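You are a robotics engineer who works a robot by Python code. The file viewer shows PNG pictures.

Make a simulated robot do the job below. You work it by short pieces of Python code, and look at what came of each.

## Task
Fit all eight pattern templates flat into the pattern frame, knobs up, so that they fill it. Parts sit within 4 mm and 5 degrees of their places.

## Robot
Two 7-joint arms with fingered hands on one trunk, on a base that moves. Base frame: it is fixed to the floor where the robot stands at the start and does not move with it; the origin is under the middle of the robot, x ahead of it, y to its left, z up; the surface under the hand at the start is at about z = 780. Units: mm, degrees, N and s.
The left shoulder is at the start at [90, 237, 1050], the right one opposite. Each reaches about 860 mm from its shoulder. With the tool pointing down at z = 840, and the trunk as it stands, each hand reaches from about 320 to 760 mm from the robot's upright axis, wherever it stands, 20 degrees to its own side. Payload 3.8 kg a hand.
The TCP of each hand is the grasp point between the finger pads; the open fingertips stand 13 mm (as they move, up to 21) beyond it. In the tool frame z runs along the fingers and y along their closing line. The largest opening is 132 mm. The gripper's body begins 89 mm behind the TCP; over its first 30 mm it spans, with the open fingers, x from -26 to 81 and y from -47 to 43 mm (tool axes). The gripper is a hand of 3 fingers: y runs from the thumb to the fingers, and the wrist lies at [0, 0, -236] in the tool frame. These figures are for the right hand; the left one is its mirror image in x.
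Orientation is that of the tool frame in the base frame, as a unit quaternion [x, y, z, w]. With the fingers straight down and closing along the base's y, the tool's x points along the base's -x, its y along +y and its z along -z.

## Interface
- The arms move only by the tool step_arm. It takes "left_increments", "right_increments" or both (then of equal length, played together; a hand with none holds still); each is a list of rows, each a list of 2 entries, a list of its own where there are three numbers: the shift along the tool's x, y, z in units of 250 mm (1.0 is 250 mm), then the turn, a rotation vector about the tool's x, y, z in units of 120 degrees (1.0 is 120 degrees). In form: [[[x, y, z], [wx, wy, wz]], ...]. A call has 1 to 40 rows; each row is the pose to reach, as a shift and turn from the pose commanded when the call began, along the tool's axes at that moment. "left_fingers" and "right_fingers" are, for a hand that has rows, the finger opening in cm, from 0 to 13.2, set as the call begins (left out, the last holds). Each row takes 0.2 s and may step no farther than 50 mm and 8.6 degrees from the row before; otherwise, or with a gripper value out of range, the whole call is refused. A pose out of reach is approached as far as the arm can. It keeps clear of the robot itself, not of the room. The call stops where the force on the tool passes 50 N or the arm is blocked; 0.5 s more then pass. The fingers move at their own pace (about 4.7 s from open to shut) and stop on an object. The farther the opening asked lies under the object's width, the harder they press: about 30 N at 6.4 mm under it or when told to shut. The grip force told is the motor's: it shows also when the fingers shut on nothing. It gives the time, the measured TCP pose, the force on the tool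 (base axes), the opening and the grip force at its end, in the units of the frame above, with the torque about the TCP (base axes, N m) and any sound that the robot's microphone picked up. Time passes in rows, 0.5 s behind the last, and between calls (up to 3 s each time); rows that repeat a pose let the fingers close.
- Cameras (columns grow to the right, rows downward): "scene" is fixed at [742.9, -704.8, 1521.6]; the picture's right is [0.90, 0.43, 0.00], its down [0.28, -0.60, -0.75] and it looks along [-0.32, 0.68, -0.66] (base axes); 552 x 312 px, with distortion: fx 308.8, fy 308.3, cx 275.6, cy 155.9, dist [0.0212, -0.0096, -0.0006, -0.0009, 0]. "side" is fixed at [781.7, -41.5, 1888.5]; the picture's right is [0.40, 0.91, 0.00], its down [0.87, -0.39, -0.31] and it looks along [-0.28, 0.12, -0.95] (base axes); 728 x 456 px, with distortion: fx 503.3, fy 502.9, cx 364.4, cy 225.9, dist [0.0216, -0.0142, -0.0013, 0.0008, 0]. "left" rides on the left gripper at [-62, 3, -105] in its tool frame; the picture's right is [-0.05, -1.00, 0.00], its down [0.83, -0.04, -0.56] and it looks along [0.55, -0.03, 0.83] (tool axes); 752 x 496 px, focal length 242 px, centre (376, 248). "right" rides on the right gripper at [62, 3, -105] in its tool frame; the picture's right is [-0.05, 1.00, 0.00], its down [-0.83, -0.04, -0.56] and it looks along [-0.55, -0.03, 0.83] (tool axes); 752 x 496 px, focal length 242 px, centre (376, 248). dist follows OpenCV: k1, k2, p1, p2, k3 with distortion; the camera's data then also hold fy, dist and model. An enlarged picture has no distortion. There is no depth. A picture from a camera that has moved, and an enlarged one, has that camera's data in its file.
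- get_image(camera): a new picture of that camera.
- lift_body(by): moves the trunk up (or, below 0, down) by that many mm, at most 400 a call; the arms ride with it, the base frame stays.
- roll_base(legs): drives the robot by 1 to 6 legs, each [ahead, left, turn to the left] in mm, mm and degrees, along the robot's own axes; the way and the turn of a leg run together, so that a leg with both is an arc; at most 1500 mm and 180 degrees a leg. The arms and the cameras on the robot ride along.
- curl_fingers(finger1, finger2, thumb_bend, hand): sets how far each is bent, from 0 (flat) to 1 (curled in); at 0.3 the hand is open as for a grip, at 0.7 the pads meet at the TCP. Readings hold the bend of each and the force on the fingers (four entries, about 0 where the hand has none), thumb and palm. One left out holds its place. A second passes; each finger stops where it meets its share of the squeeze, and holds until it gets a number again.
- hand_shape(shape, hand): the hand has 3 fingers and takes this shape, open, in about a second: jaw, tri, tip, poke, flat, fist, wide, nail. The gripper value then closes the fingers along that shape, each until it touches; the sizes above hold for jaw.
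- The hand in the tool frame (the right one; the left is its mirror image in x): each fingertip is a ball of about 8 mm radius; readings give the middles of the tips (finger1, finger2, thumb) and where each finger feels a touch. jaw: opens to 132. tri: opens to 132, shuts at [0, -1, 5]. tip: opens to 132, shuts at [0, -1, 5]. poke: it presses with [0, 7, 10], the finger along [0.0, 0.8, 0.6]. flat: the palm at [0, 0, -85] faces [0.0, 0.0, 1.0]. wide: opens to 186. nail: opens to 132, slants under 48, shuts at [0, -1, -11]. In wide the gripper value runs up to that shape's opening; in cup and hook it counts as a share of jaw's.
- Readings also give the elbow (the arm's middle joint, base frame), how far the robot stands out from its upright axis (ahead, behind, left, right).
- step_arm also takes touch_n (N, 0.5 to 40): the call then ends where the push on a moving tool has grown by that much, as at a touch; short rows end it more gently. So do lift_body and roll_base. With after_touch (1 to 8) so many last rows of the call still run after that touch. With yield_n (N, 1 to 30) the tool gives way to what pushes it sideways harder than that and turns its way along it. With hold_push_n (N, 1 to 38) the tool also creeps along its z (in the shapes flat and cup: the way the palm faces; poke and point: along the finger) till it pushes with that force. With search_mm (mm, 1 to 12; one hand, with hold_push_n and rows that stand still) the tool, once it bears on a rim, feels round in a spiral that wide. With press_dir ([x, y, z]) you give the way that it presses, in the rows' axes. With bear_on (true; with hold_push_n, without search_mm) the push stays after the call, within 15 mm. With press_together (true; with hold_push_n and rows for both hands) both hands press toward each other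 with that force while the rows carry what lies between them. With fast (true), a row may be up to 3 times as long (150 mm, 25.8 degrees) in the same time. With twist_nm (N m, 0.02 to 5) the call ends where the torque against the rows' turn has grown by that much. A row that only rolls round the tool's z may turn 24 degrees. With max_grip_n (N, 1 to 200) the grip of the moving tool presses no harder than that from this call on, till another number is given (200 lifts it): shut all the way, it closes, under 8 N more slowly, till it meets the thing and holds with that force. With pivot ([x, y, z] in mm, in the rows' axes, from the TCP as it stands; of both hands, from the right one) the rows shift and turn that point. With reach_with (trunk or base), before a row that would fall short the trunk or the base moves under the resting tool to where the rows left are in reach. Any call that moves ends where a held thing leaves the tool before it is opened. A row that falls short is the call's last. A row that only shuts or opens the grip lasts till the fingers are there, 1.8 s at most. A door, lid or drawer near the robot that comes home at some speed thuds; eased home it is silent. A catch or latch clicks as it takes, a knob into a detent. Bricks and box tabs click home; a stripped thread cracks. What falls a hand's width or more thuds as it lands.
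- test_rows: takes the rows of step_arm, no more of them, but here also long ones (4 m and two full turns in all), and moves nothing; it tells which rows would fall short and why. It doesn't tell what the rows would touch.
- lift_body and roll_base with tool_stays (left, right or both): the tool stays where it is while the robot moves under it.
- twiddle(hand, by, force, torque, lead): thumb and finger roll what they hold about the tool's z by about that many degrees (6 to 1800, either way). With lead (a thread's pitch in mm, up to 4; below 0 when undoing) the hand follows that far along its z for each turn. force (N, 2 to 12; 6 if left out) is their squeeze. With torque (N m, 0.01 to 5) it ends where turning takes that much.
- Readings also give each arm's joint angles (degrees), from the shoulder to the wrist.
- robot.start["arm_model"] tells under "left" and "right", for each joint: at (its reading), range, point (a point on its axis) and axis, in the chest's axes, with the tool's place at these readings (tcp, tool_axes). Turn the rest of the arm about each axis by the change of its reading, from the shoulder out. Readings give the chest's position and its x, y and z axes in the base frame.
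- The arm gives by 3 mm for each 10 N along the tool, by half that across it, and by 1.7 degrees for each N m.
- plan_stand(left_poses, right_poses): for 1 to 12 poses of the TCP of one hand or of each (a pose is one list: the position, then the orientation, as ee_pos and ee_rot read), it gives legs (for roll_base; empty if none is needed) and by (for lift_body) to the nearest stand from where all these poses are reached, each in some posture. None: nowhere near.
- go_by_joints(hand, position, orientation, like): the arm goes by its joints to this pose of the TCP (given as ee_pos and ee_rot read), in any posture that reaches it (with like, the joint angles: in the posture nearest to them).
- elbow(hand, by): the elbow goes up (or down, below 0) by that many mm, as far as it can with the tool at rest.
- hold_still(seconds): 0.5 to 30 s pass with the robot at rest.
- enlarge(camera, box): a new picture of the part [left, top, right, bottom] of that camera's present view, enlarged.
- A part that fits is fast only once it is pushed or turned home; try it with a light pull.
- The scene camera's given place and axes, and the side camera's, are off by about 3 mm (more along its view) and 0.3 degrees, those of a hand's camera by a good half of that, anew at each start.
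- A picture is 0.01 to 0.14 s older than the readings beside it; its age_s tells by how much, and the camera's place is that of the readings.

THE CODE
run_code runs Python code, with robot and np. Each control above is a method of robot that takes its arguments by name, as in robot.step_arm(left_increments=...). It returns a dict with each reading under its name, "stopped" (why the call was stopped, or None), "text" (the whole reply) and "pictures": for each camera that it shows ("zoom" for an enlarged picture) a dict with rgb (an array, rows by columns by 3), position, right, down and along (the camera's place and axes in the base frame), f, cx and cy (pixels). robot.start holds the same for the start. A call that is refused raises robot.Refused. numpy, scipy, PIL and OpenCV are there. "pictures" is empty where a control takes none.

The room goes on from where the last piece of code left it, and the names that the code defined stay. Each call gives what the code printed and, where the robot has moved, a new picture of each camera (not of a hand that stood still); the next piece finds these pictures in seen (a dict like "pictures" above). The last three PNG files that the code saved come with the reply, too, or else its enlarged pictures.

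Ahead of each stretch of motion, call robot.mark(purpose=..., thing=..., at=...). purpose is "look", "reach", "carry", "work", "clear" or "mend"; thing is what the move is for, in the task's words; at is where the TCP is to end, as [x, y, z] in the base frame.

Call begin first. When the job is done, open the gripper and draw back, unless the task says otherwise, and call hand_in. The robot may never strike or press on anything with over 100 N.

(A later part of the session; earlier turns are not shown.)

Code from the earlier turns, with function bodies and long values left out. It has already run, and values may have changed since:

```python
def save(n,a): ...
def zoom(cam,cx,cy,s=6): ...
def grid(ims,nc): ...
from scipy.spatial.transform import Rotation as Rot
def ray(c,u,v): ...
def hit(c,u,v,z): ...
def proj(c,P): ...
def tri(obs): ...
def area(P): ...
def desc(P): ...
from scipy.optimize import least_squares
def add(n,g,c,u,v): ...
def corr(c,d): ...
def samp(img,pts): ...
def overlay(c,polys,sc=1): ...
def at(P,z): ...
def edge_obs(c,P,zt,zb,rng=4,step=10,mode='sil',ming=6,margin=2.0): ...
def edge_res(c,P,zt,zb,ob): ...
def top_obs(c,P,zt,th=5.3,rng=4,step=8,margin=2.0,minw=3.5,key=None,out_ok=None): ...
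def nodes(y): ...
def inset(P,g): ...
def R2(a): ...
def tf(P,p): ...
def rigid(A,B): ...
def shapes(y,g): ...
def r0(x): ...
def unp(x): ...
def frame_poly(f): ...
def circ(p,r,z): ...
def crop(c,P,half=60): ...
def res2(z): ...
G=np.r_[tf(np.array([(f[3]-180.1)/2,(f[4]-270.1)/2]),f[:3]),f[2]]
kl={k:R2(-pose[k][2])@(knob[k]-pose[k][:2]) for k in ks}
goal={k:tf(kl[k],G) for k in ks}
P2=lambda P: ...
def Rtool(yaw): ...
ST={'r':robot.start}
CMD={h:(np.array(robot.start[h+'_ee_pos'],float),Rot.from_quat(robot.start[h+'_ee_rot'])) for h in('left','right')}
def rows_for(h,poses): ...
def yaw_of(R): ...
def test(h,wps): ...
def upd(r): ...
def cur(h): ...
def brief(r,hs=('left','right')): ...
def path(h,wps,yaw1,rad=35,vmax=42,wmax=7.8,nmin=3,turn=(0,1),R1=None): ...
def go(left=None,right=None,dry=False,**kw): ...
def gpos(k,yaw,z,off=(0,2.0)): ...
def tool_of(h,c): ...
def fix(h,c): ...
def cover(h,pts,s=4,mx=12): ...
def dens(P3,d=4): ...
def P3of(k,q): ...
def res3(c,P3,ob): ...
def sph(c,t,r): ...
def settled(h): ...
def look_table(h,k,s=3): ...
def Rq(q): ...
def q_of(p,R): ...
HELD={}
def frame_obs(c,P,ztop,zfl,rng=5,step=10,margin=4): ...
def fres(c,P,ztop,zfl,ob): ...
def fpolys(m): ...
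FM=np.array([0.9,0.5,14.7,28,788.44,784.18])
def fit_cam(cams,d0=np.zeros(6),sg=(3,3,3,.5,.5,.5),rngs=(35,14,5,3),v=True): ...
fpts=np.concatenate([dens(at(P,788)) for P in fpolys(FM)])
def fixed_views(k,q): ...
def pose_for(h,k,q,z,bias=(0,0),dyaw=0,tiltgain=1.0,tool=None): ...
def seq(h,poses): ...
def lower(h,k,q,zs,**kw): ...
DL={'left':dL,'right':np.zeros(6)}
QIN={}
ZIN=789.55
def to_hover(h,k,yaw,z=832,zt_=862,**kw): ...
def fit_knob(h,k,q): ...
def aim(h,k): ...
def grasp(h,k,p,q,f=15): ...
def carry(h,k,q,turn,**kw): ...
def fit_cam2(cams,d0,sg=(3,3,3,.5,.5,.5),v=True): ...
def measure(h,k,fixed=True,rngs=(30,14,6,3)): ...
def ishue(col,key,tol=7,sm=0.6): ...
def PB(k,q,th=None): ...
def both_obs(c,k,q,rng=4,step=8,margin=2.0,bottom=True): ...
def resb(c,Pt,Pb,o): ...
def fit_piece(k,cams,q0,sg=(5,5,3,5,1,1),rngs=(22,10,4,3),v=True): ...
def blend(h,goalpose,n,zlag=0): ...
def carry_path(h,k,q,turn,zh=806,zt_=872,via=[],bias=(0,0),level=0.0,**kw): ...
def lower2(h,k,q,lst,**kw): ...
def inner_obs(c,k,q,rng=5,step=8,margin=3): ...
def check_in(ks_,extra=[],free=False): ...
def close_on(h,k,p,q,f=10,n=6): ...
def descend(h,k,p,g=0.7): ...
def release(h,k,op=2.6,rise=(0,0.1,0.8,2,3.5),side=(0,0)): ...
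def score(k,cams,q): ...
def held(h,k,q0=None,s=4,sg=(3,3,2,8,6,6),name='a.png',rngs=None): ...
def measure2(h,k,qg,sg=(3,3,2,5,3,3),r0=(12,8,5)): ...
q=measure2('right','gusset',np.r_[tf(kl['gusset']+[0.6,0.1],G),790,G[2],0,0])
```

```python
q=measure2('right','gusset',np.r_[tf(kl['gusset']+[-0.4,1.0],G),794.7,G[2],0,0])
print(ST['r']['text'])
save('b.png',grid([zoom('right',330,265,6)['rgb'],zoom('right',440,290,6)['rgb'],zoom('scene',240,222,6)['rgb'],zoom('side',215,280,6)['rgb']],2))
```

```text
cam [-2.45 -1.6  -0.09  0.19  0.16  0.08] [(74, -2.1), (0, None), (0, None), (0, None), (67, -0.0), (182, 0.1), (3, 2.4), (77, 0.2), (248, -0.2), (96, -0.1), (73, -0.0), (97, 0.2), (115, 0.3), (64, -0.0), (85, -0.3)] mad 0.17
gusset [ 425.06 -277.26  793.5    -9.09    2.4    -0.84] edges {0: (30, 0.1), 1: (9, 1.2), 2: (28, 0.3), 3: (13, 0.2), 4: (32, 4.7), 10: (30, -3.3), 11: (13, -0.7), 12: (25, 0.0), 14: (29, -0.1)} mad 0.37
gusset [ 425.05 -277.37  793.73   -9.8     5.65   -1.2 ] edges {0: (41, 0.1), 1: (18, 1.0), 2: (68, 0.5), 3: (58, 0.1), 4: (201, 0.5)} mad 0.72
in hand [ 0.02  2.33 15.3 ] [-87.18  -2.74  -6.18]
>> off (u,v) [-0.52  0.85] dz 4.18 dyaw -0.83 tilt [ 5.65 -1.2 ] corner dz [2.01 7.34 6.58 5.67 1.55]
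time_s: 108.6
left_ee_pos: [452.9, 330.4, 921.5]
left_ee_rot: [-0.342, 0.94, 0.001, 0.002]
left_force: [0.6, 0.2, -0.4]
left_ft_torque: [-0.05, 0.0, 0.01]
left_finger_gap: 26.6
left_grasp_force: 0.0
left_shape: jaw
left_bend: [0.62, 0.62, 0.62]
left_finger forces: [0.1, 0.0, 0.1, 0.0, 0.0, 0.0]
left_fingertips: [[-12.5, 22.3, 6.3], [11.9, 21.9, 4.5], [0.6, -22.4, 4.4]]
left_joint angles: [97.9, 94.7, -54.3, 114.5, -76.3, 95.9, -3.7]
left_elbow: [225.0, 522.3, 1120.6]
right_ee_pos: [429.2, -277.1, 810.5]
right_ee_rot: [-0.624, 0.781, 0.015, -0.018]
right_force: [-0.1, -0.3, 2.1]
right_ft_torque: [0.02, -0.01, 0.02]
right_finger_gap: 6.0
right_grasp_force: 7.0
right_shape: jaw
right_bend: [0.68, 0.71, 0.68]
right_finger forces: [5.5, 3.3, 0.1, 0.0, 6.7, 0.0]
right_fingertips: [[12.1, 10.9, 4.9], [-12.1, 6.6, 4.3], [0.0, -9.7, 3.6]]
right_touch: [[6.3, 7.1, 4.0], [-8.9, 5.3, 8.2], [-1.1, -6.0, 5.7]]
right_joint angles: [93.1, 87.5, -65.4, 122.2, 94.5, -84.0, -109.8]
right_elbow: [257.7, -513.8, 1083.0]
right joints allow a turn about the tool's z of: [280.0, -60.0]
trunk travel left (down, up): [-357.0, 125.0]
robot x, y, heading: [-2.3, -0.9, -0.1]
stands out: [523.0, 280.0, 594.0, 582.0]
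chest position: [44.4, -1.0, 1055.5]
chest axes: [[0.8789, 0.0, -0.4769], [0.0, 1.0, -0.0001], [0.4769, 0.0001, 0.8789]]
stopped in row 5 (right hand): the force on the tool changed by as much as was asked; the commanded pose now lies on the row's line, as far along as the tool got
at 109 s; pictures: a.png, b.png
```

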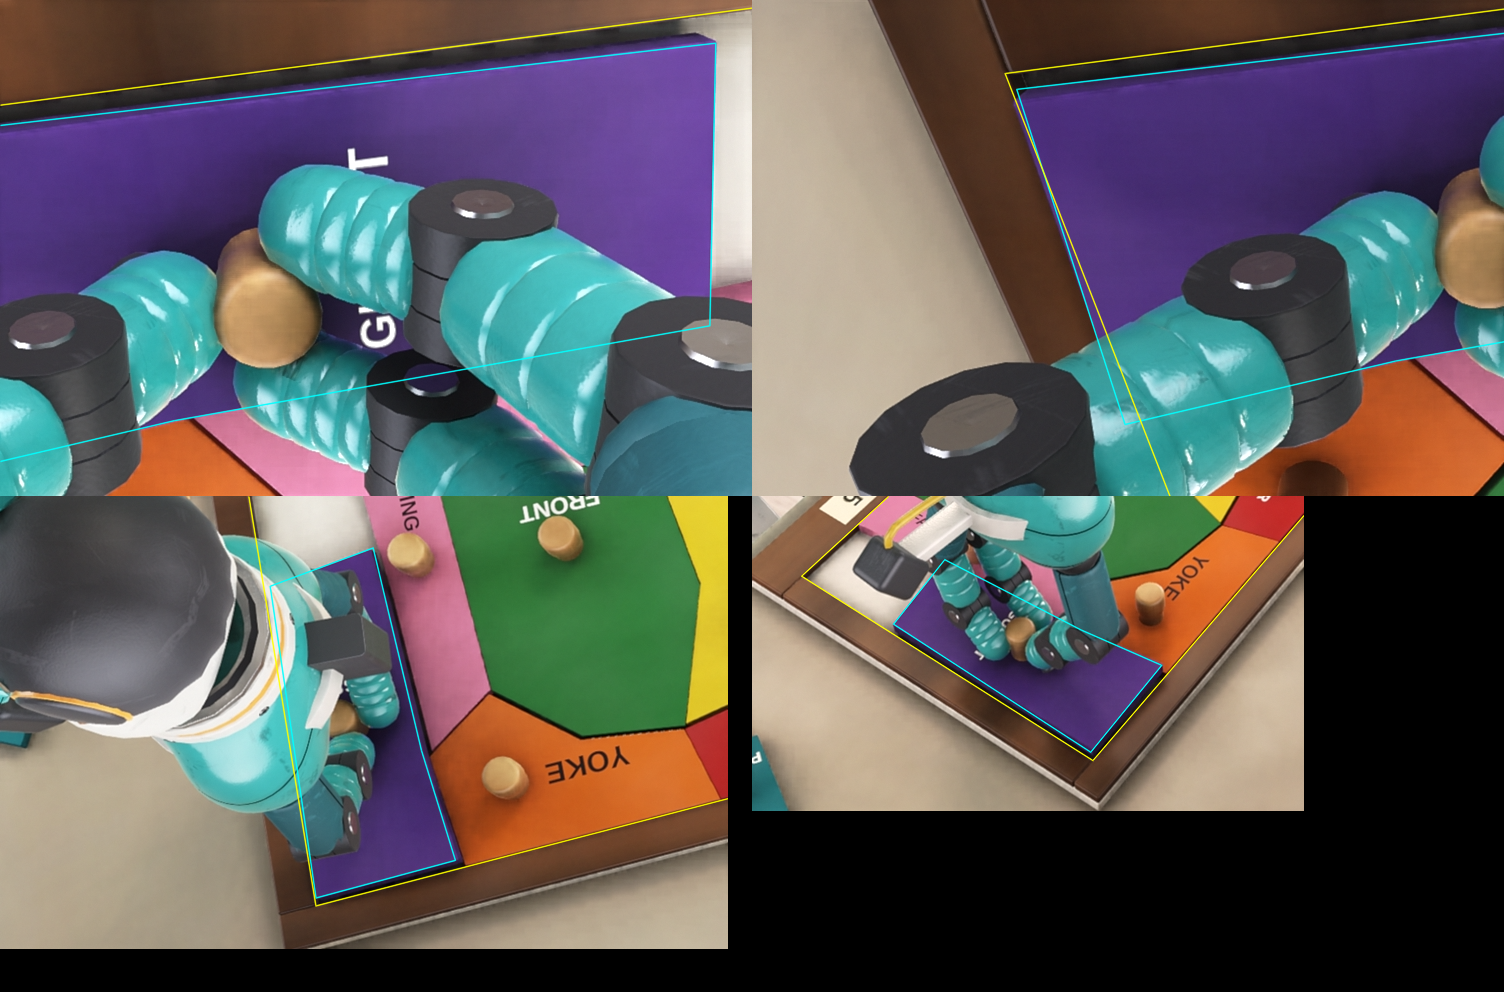

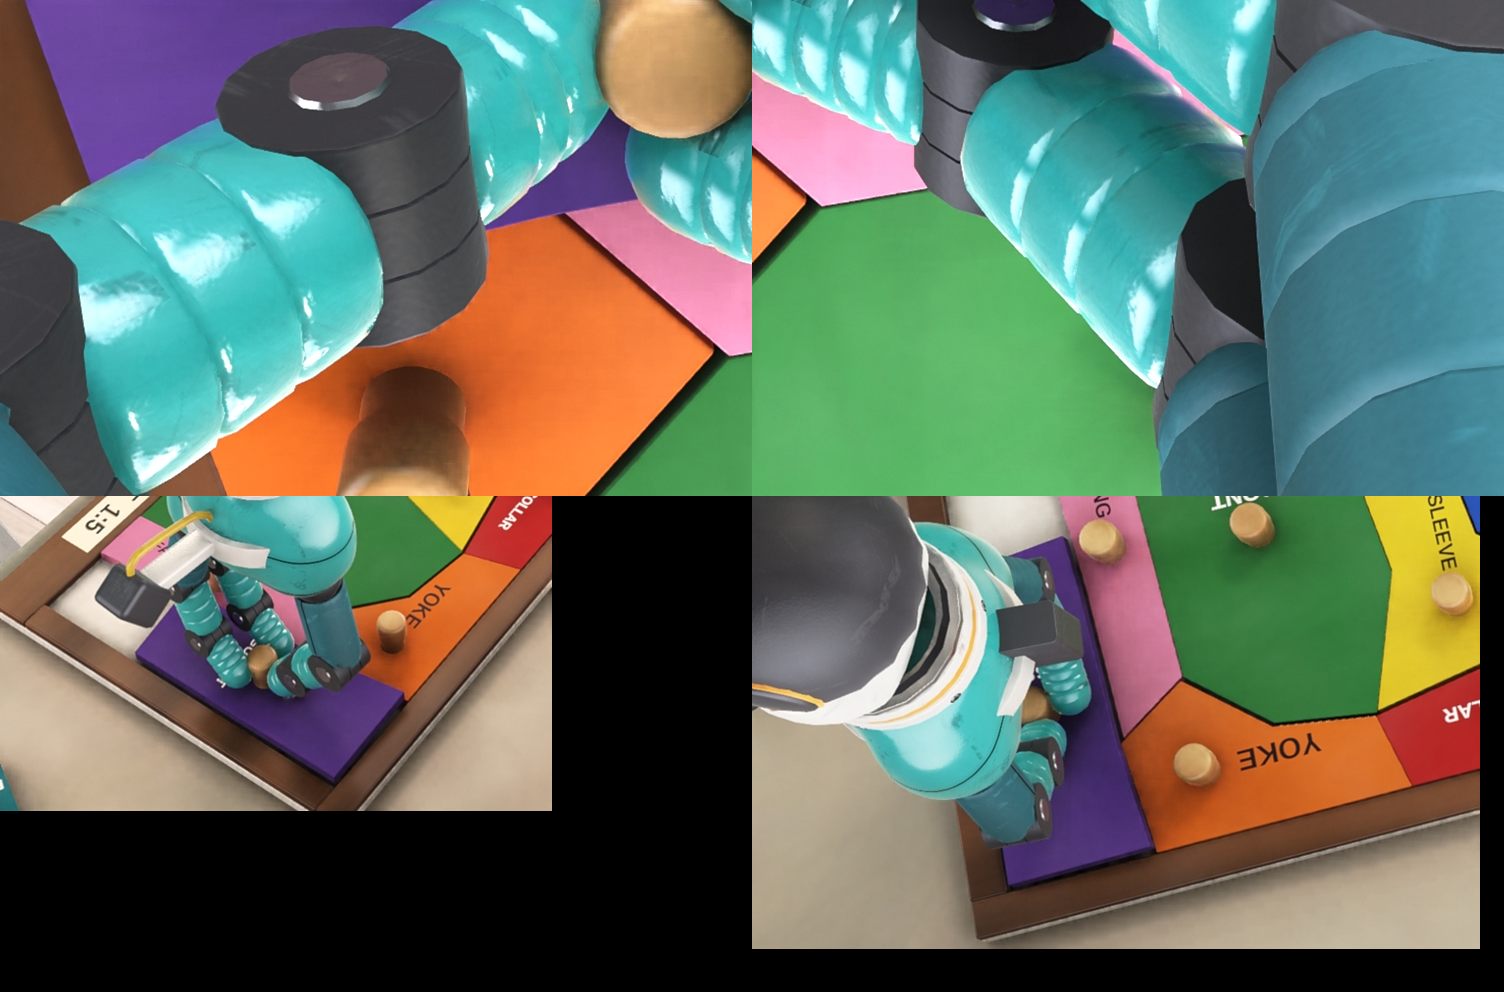

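```python
def fit_b(k,cams,q0,sg,rngs,bottom=True):
    q0=np.array(q0,float); q=q0.copy(); sg=np.array(sg,float)
    for rg in rngs:
        ob=[both_obs(c,k,q,rng=rg,bottom=bottom) for c in cams]
        def rs(q):
            Pt,Pb=P3of(k,q),PB(k,q); return np.concatenate([resb(c,Pt,Pb,o) for c,o in zip(cams,ob)])
        q=least_squares(lambda q:np.concatenate([rs(q)]+[(q-q0)/sg*0.25]*16),q,loss='cauchy',f_scale=0.7,x_scale=np.minimum(sg,1)).x
    r=rs(q); e=np.concatenate([o[:,0]+10*o[:,1] for o in ob])
    print(R2(-G[2])@(q[:2]-goal[k]),'dz %.2f dyaw %.2f'%(q[2]-ZIN,q[3]-G[2]),q[4:],P3of(k,q)[:,2]-ZIN,{int(i):(int((e==i).sum()),round(float(np.median(r[e==i])),1)) for i in np.unique(e)},'mad %.2f'%np.median(np.abs(r)),(np.abs(r)<.5).sum())
    return q,(np.abs(r)<.5).sum()
hc=[corr(z,DL['right']) for z in cover('right',dens(P3of('gusset',q))-DL['right'][:3],4)[1]]; fx=fixed_views('gusset',q)
cand=[fit_b('gusset',hc+fx,np.r_[tf(kl['gusset']+[u,v],G),z,G[2],t,-0.5],(3,3,2,5,3,3),(4,3,2.5)) for u,v,z,t in[(-0.3,1.2,794,1),(-0.3,1.4,793.5,2),(-0.3,1.0,794.5,0),(-0.3,1.6,793.3,3)]]
q=max(cand,key=lambda t:t[1])[0]
save('a.png',grid([overlay(z,[(P3of('gusset',q),(0,255,255))]) for z in (hc[:2]+fx)[:4]],2))
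```

```text
[-0.37  1.1 ] dz 4.42 dyaw -0.02 [ 3.29 -0.89] [3.38 6.52 5.89 5.02 2.61] {0: (60, -0.0), 1: (15, -0.1), 2: (41, 0.1), 3: (43, 0.1), 4: (178, -0.0), 10: (30, 0.3), 11: (3, -1.0), 12: (24, 0.2), 14: (172, 0.1)} mad 0.13 468
[-0.37  1.1 ] dz 4.42 dyaw -0.02 [ 3.29 -0.89] [3.38 6.52 5.89 5.02 2.61] {0: (60, -0.0), 1: (15, -0.1), 2: (41, 0.1), 3: (43, 0.1), 4: (178, -0.0), 10: (30, 0.3), 11: (3, -1.0), 12: (24, 0.2), 14: (172, 0.1)} mad 0.13 469
[-0.37  1.1 ] dz 4.42 dyaw -0.02 [ 3.29 -0.89] [3.38 6.52 5.89 5.02 2.61] {0: (60, -0.0), 1: (15, -0.1), 2: (41, 0.1), 3: (43, 0.1), 4: (178, -0.0), 10: (30, 0.3), 11: (3, -1.0), 12: (24, 0.2), 14: (172, 0.1)} mad 0.13 468
[-0.37  1.1 ] dz 4.42 dyaw -0.02 [ 3.29 -0.89] [3.38 6.52 5.89 5.02 2.61] {0: (60, -0.0), 1: (15, -0.1), 2: (41, 0.1), 3: (43, 0.1), 4: (178, -0.0), 10: (30, 0.3), 11: (3, -1.0), 12: (24, 0.2), 14: (172, 0.1)} mad 0.13 468
at 109 s; pictures: a.png
```

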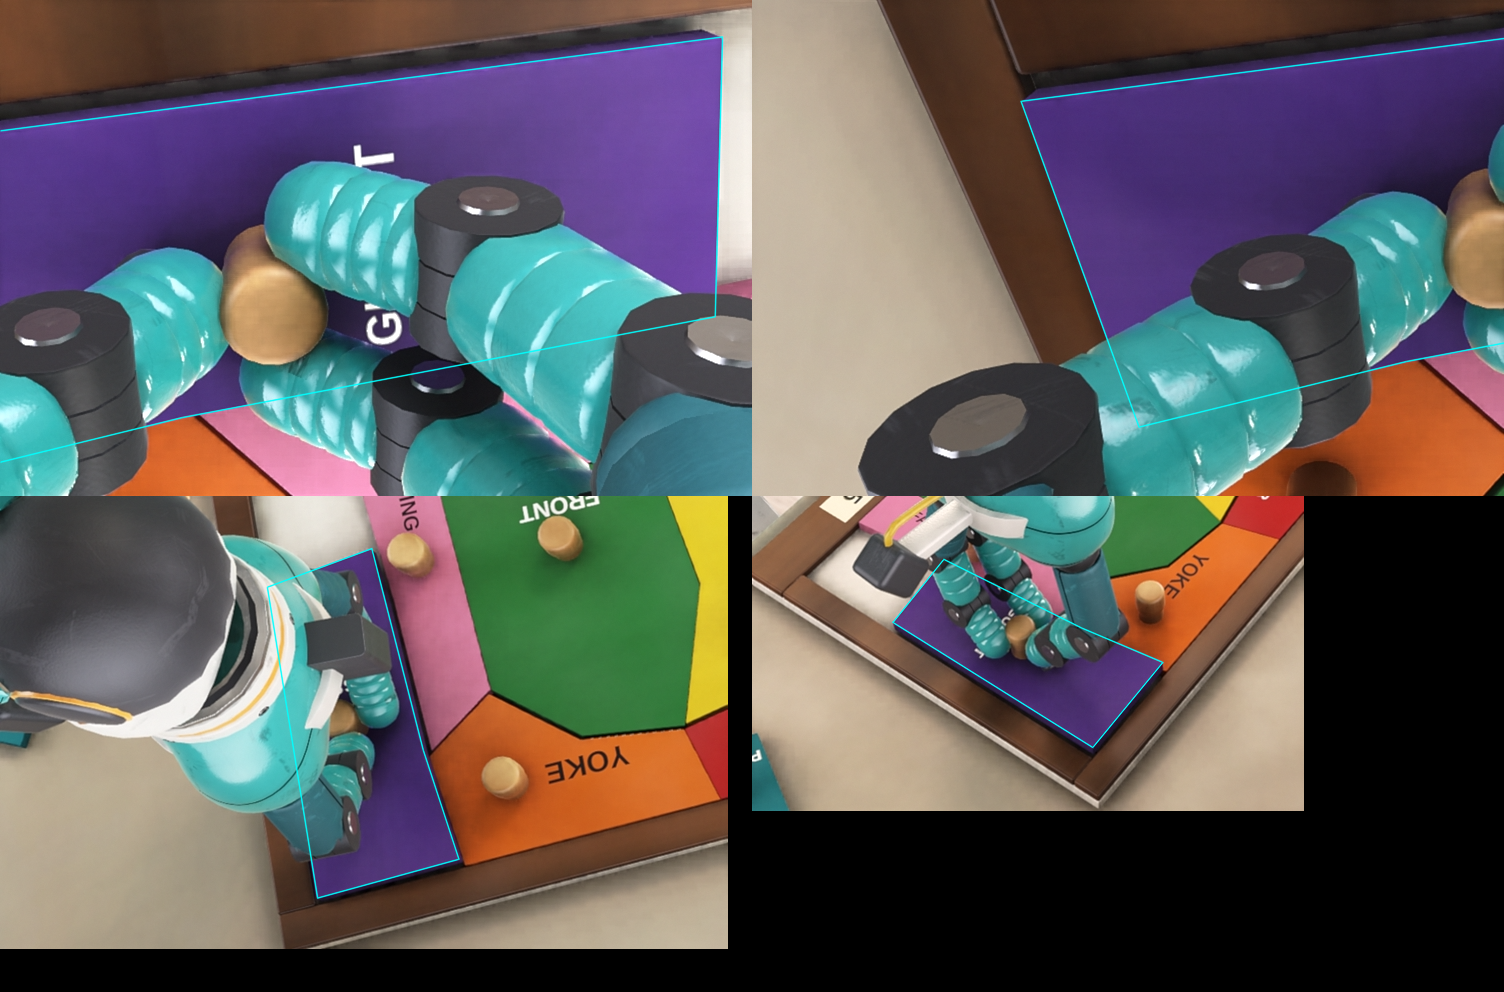

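```python
HELD['right']=(np.array([0.1,2.2,15.0]),HELD['right'][1])
r=go(right=lower2('right','gusset',q,[(-0.2,0.2,794.5),(0,-0.4,794.3),(0.1,-0.4,793),(0.4,-0.2,791.6),(0.7,0,790.6),(0.8,0.1,789.8)],tiltgain=0.3),touch_n=4)
_,fc=cover('right',fpts,4); DL['right']=fit_cam2(fc,DL['right'])
hc=[corr(z,DL['right']) for z in cover('right',dens(P3of('gusset',q))-DL['right'][:3],4)[1]]; fx=fixed_views('gusset',q)
cand=[fit_b('gusset',hc+fx,np.r_[tf(kl['gusset']+[u,v],G),z,G[2],t,0],(3,3,2,5,3,3),(7,4,3,2.5),bottom=False) for u,v,z,t in[(0.5,0,790,0),(0.5,0.6,790.5,1),(0.5,-0.7,790,0),(0,0.5,792,3)]]
q=max(cand,key=lambda t:t[1])[0]
save('a.png',grid([overlay(z,[(P3of('gusset',q),(0,255,255))]) for z in (hc[:2]+fx)[:4]],2))
```

```text
t 110.2 stopped None []
right [429.0, -278.6, 806.7] cmd [ 430.27 -278.01  806.32] ypr [77.45  3.24 -1.27] F [-0.7, 0.7, -0.5] T [-0.02, -0.02, 0.0] gap 2.1 grip 6.3 [5.2, 2.4, 0.0, 0.0, 5.0, 0.0] [[12.1, 10.9, 4.9], [-12.1, 6.7, 5.6], [-0.4, -9.9, 3.8]]
cam [-1.25 -1.26 -0.08  0.16  0.09  0.04] [(57, -2.2), (0, None), (1, -0.5), (0, None), (30, -0.1), (117, 0.0), (0, None), (78, 0.2), (206, -0.1), (41, -0.1), (39, 0.0), (54, 0.3), (71, 0.4), (50, -0.3), (47, -0.3)] mad 0.18
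[-0.87 -0.81] dz 0.54 dyaw 0.03 [0.28 0.5 ] [-0.09  0.09  0.48  1.22  1.04] {0: (43, 0.0), 1: (9, -0.0), 2: (16, 0.2), 3: (44, -0.0), 4: (151, 0.0)} mad 0.07 257
[-0.87 -0.81] dz 0.54 dyaw 0.03 [0.28 0.5 ] [-0.09  0.09  0.48  1.22  1.04] {0: (43, 0.0), 1: (9, -0.0), 2: (16, 0.2), 3: (44, -0.0), 4: (151, 0.0)} mad 0.07 257
[-0.87 -0.81] dz 0.54 dyaw 0.03 [0.28 0.5 ] [-0.09  0.09  0.48  1.22  1.04] {0: (43, 0.0), 1: (9, -0.0), 2: (16, 0.2), 3: (44, -0.0), 4: (151, 0.0)} mad 0.07 257
[-0.86 -0.81] dz 0.54 dyaw 0.03 [0.28 0.5 ] [-0.09  0.09  0.48  1.22  1.04] {0: (43, 0.0), 1: (9, -0.0), 2: (16, 0.2), 3: (44, -0.0), 4: (151, 0.0)} mad 0.07 257
at 110 s; pictures: scene, right, side, a.png
```

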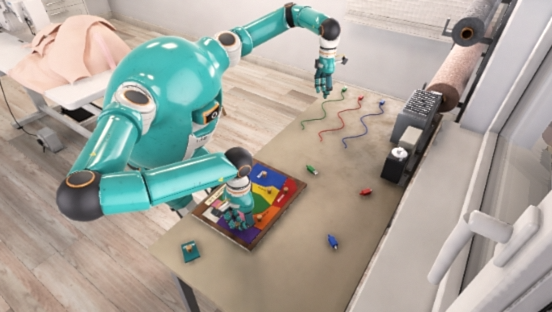

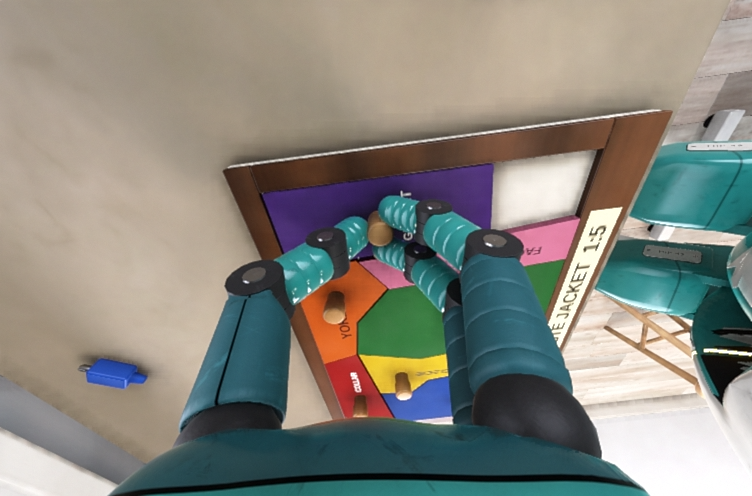

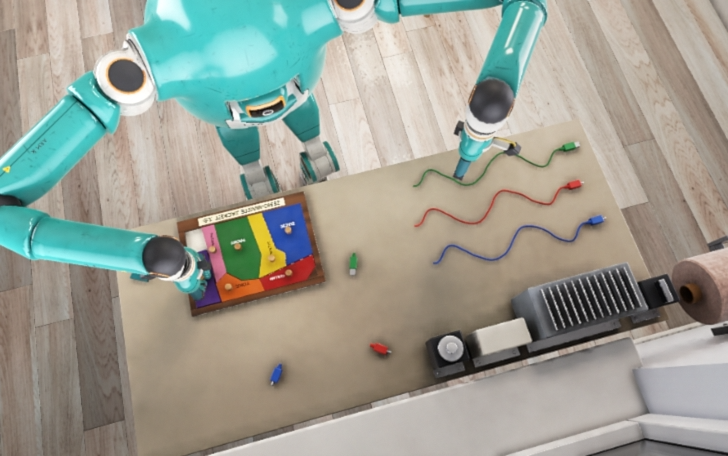

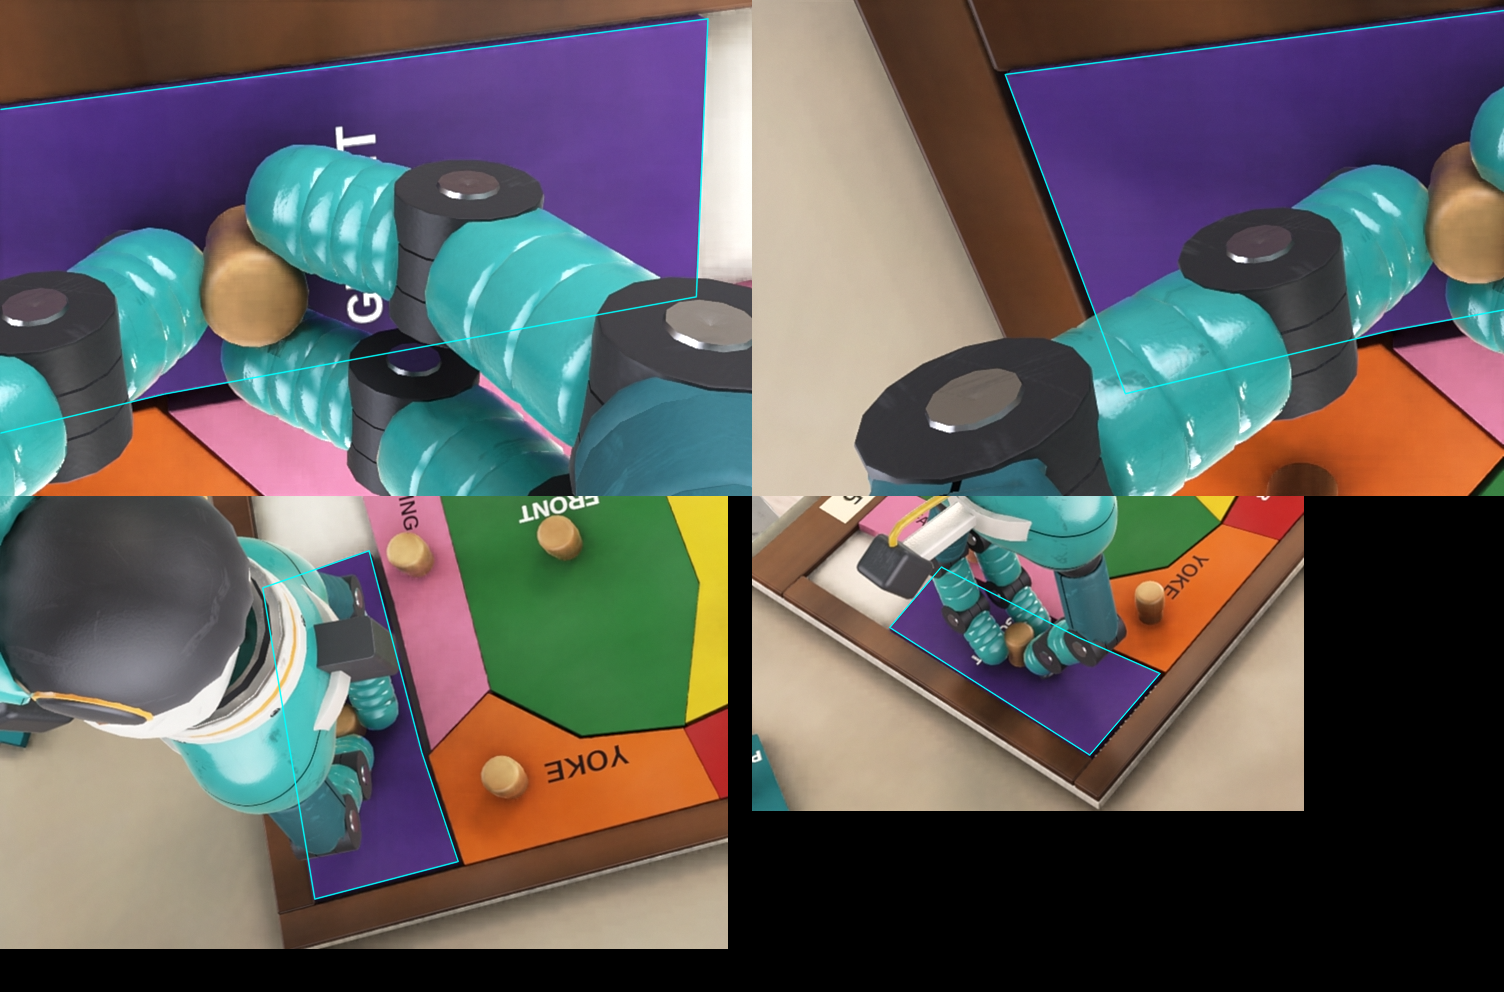

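```python
r=go(right=lower2('right','gusset',q,[(0.5,-0.1,790.1),(1.6,0.5,789.9)],tiltgain=0))
QIN['gusset']=np.r_[tf(kl['gusset']+[0.8,0],G),ZIN,G[2],0,0]
check_in(['gusset'])
off=R2(-G[2])@(QIN['gusset'][:2]-goal['gusset'])
if off[0]>0.2:
    r=release('right','gusset',rise=(0,0.3,1.4,2.8,4))
    pl=to_hover('right','pocket',60,z=828,zt_=852)
    robot.mark(purpose='reach',thing='POCKET pattern template',at=[*map(float,pl[0][-1][0][:2]),802.])
    r=go(right=pl)
    if r:
        check_in(['collar','back','sleeve','front','yoke','facing','gusset'])
        p,q=aim('right','pocket'); save('b.png',zoom('side',252,255,3.6)['rgb'])
```

```text
t 110.8 stopped None []
right [431.3, -276.9, 806.8] cmd [ 432.91 -277.1   806.13] ypr [77.45  3.24 -1.27] F [-2.0, -0.2, 1.0] T [0.01, -0.02, -0.03] gap 2.7 grip 8.3 [6.3, 2.5, 0.0, 0.1, 5.9, 0.1] [[12.8, 11.6, 5.4], [-12.3, 6.8, 5.0], [-0.4, -9.3, 4.2]]
gusset off [0.88 0.35] dz -0.00 dyaw 0.12 [ 0. -0.] n 278 mad 0.26 bias 0.15
t 113.1 stopped None []
right [432.6, -276.7, 810.4] cmd [ 432.91 -277.1   810.13] ypr [77.45  3.24 -1.27] F [-0.8, 1.1, 0.3] T [0.01, -0.03, 0.04] gap 27.0 grip 0.1 [0.0, 0.0, 0.0, 0.0, 0.0, 0.0] [[11.9, 20.8, 5.3], [-12.8, 21.3, 4.4], [-0.4, -22.9, 4.5]]
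t 115.1 stopped None []
right [347.3, -396.7, 827.5] cmd [ 347.29 -396.56  828.  ] ypr [60.16  0.41  0.03] F [0.8, -0.6, 0.2] T [0.01, 0.0, 0.01] gap 26.7 grip 0.1 [0.0, 0.1, 0.0, 0.0, 0.0, 0.0] [[11.9, 20.8, 5.3], [-12.8, 21.3, 4.4], [-0.7, -22.3, 4.0]]
collar off [0.85 0.33] dz 0.00 dyaw -0.03 [ 0. -0.] n 408 mad 0.13 bias 0.21
back off [-0.57  1.1 ] dz 0.00 dyaw 0.09 [-0.  0.] n 514 mad 0.23 bias -0.24
sleeve off [-0.29  0.83] dz 0.00 dyaw 0.09 [-0.  0.] n 611 mad 0.12 bias 0.12
front off [0.18 1.7 ] dz 0.01 dyaw -0.15 [-0.  0.] n 430 mad 0.30 bias 0.05
yoke off [0.71 0.61] dz 0.00 dyaw -0.07 [-0.  0.] n 304 mad 0.11 bias 0.29
facing off [-0.93  1.75] dz 0.00 dyaw 0.04 [0. 0.] n 416 mad 0.22 bias -0.14
gusset off [0.94 0.58] dz 0.00 dyaw -0.05 [ 0. -0.] n 473 mad 0.29 bias 0.18
pocket [ 347.49 -396.1   781.96  -41.51   -0.06    0.17] edges {0: (18, 0.1), 1: (24, -0.2), 2: (6, 1.1), 3: (32, 0.0), 13: (32, -0.1)} mad 0.14
knob [ 346.78 -396.02] r 7.01 vs model [-0.7   0.07] mad 0.04
delta [  1.69   0.43 -26.34] to [ 348.98 -396.13  801.66]
at 115 s; pictures: scene, right, side, a.png, b.png
```

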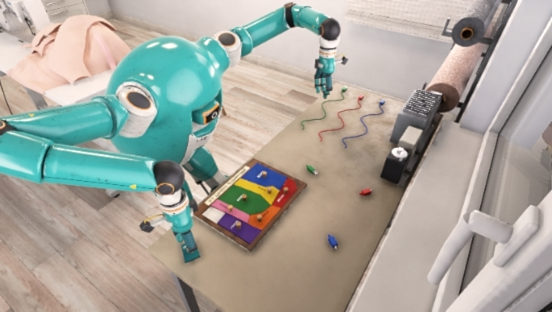

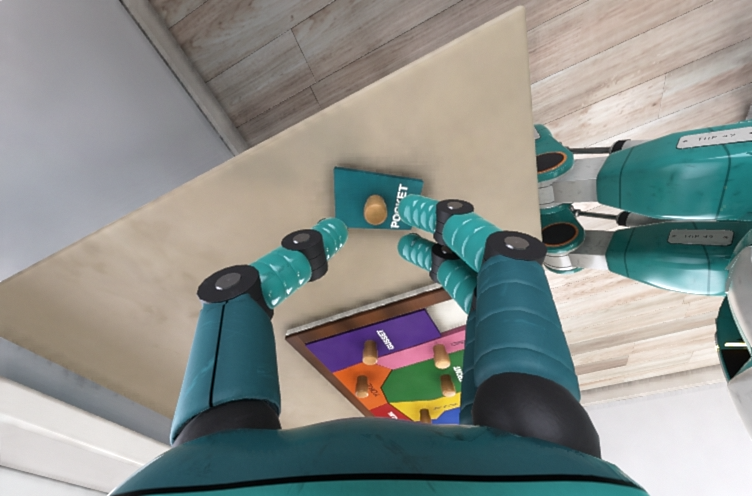

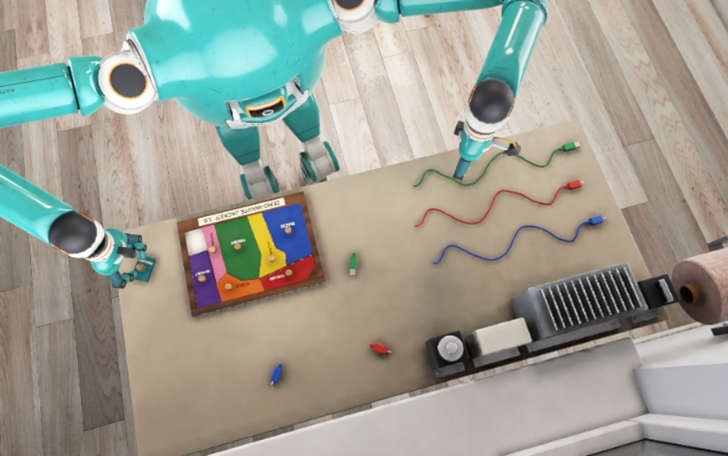

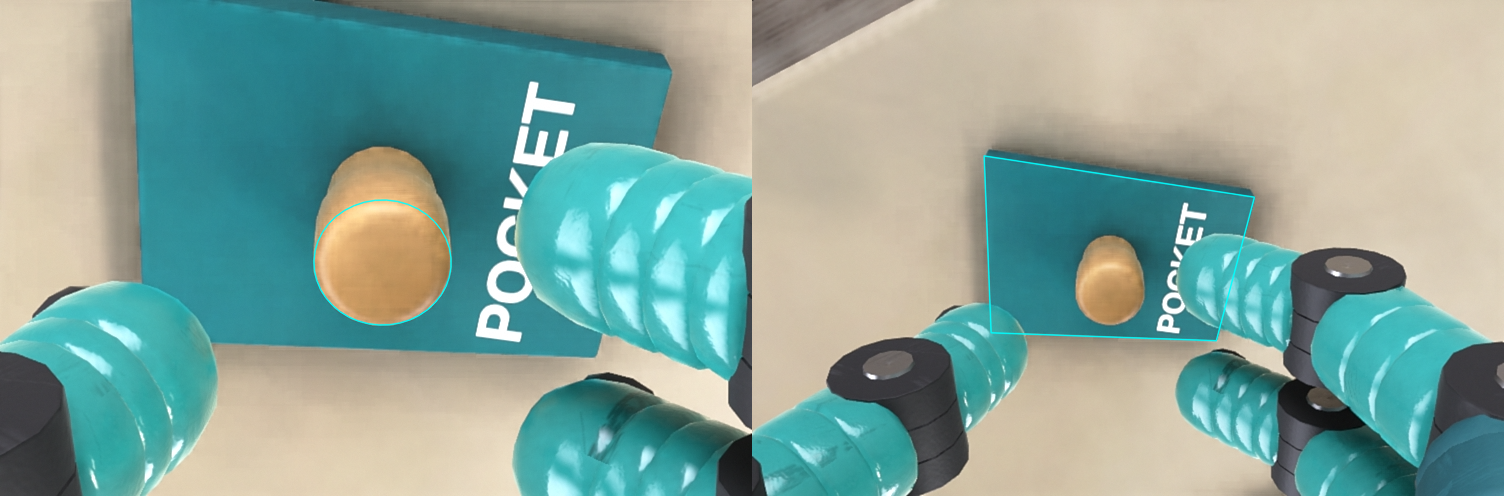

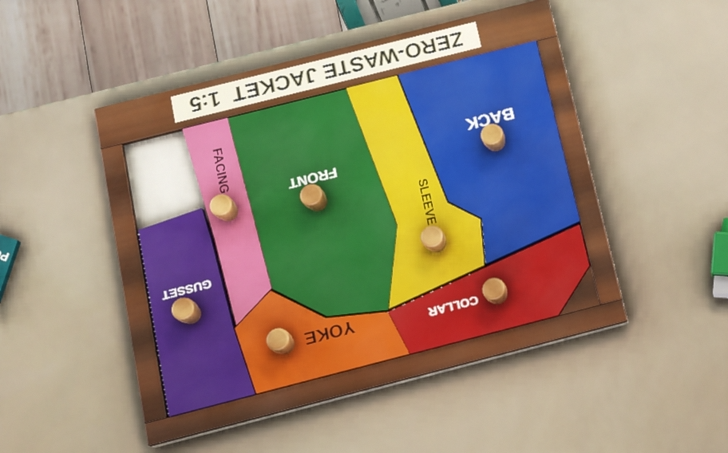

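```python
dx=CMD['right'][1].apply([0.7,0,0])
p,q=descend('right','pocket',p+dx,g=0.8)
q,ok=close_on('right','pocket',p+dx,q,f=8)
ff=ST['r']['right_finger forces']
if ff[4]>2 and ff[0]+ff[1]>3:
    r=carry('right','pocket',q,32,zh=802,zt_=845,bias=(0.3,0.7),level=0.5)
    if r:
        pt,Rt=settled('right'); qg=q_of(pt+Rt.apply(HELD['right'][0])+DL['right'][:3],Rt*HELD['right'][1])
        q=measure2('right','pocket',qg)
```

```text
t 116.7 stopped None []
right [349.7, -396.1, 802.2] cmd [ 348.36 -396.7   802.66] ypr [60.16  0.41  0.03] F [-0.4, -0.8, -0.5] T [0.0, -0.01, 0.01] gap 26.7 grip 0.0 [0.0, 0.0, 0.0, 0.0, 0.1, 0.0] [[11.9, 20.8, 5.3], [-12.8, 21.3, 4.4], [-0.7, -22.3, 4.0]]
pocket [ 347.45 -395.49  783.27  -41.59    0.02    0.18] edges {0: (14, 0.1), 1: (22, -0.2), 2: (5, 0.8), 3: (19, 0.2), 13: (37, -0.1)} mad 0.16
knob [ 346.81 -395.3 ] r 6.96 vs model [-0.64  0.19] mad 0.04
delta [-0.85  1.38 -0.8 ] to [ 347.51 -395.32  801.86]
t 118.2 stopped None []
right [347.7, -396.3, 800.3] cmd [ 347.16 -395.93  801.86] ypr [60.16  0.41  0.03] F [-0.3, -0.4, 0.2] T [-0.01, 0.0, -0.01] gap 3.8 grip 8.0 [4.2, 3.9, 0.0, 0.0, 6.7, 0.0] [[12.7, 10.1, 5.1], [-11.9, 8.2, 5.0], [0.9, -9.9, 4.1]]
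[[5.9, 6.9, 5.0], [-5.8, 6.4, 4.7], [-0.5, -3.4, 3.5]]
pocket [ 346.87 -394.7   783.2   -40.15    0.27   -0.17] edges {0: (21, -0.0), 1: (8, -0.0), 3: (29, -0.0), 13: (50, 0.0)} mad 0.08
[np.float64(16.1), np.float64(16.1), np.float64(16.1), np.float64(16.1)]
in hand [-1.33  2.07 17.34] [-100.29   -0.22   -0.36]
t 120.2 stopped None []
right [336.5, -269.1, 821.4] cmd [ 337.03 -268.78  820.34] ypr [91.46  0.4  -0.09] F [-0.3, 0.2, -0.9] T [-0.04, 0.0, -0.01] gap 4.0 grip 7.6 [5.2, 4.1, 0.0, 0.1, 6.8, 0.1] [[12.7, 10.1, 5.1], [-11.9, 8.2, 5.0], [0.9, -9.9, 4.1]]
cam [-2.55 -0.59  1.15  0.2  -0.02  0.13] [(27, 1.3), (0, None), (0, None), (0, None), (2, 1.7), (81, 0.6), (6, -0.1), (187, 0.1), (246, -0.1), (31, -0.6), (78, -0.1), (92, 0.2), (114, 0.2), (126, 0.1), (66, 0.7), (219, -0.2)] mad 0.24
pocket [ 332.55 -269.89  804.15   -6.95    0.18   -0.13] edges {0: (13, -0.0), 1: (3, 0.1), 2: (15, -1.1), 3: (3, 3.2), 10: (15, -0.1), 13: (13, -0.0)} mad 0.18
pocket [ 332.6  -269.42  803.72   -7.45    0.91   -1.42] edges {0: (48, 0.0), 1: (17, -0.5), 2: (27, 0.1), 3: (24, 0.1), 10: (30, -0.3), 13: (74, -0.0)} mad 0.20
in hand [-1.16  2.13 16.56] [-98.95  -1.8   -0.84]
>> off (u,v) [-1.68 -1.5 ] dz 14.17 dyaw 1.51 tilt [ 0.91 -1.42] corner dz [14.44 15.13 13.82 13.15]
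at 120 s; pictures: scene, right, side, a.png
```

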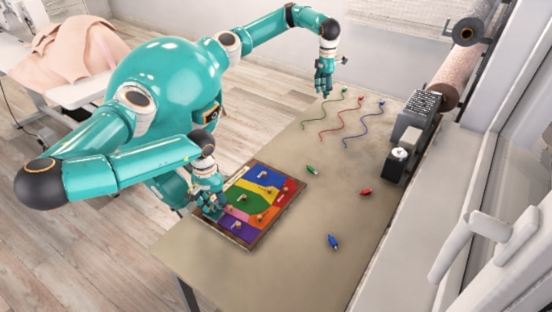

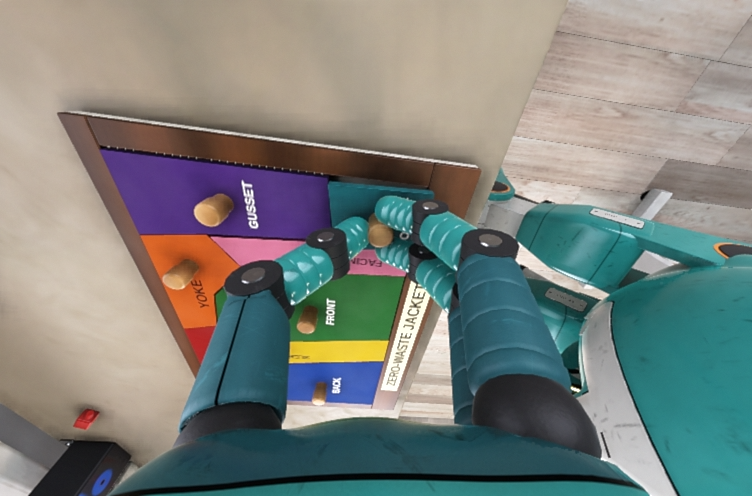

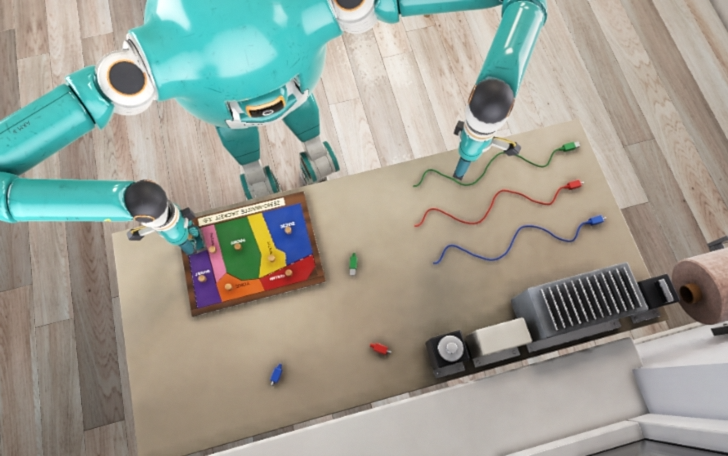

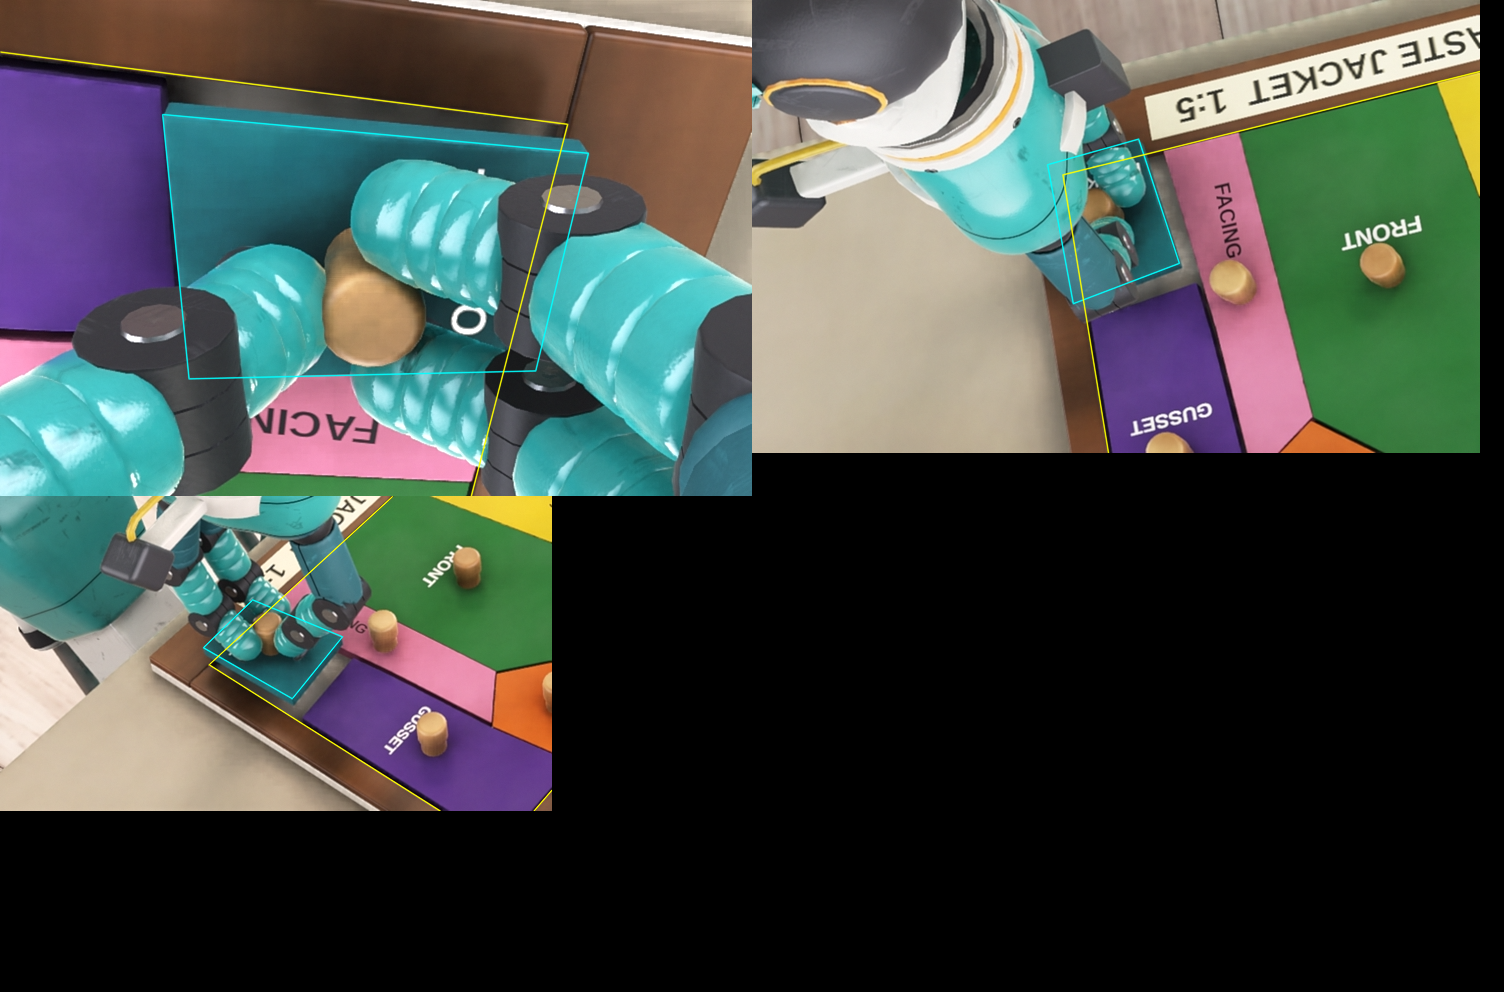

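```python
r=go(right=blend('right',pose_for('right','pocket',q,796.6,bias=(0.2,0.5),tiltgain=0.8),4,1),touch_n=3)
q=measure2('right','pocket',np.r_[tf(kl['pocket']+[0.2,0.5],G),796.8,G[2],0,0])
```

```text
t 121.4 stopped None []
right [338.6, -267.2, 813.4] cmd [ 339.5  -266.95  813.19] ypr [89.85  1.54 -1.05] F [-0.1, -0.4, -0.7] T [0.0, 0.04, 0.0] gap 4.0 grip 7.8 [5.2, 4.3, 0.0, 0.0, 6.9, 0.0] [[12.7, 10.1, 5.1], [-11.9, 8.2, 5.0], [0.9, -9.9, 4.1]]
cam [-2.34 -0.69  0.88  0.05  0.03  0.16] [(1, -1.7), (0, None), (0, None), (0, None), (1, 2.3), (91, 0.8), (6, -0.2), (182, 0.1), (241, -0.2), (25, -0.6), (124, -0.1), (138, 0.3), (116, 0.2), (119, 0.0), (47, 0.7), (230, -0.2)] mad 0.24
pocket [ 337.37 -270.57  799.8    -9.25    0.01   -0.44] edges {0: (13, 0.0), 1: (5, 0.6), 2: (13, -1.0), 3: (13, 5.0), 10: (15, -0.2), 13: (12, -0.1)} mad 0.48
pocket [ 334.89 -267.58  795.16   -9.04   -0.21   -0.46] edges {0: (51, 0.0), 1: (17, -0.5), 2: (16, 0.2), 3: (39, 0.0), 10: (32, -0.1), 13: (74, -0.0)} mad 0.15
in hand [-1.2   2.12 16.66] [-98.96  -2.    -0.86]
>> off (u,v) [0.3  0.67] dz 5.61 dyaw -0.08 tilt [-0.21 -0.46] corner dz [5.9  5.77 5.32 5.41]
at 121 s; pictures: scene, right, side, a.png
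```

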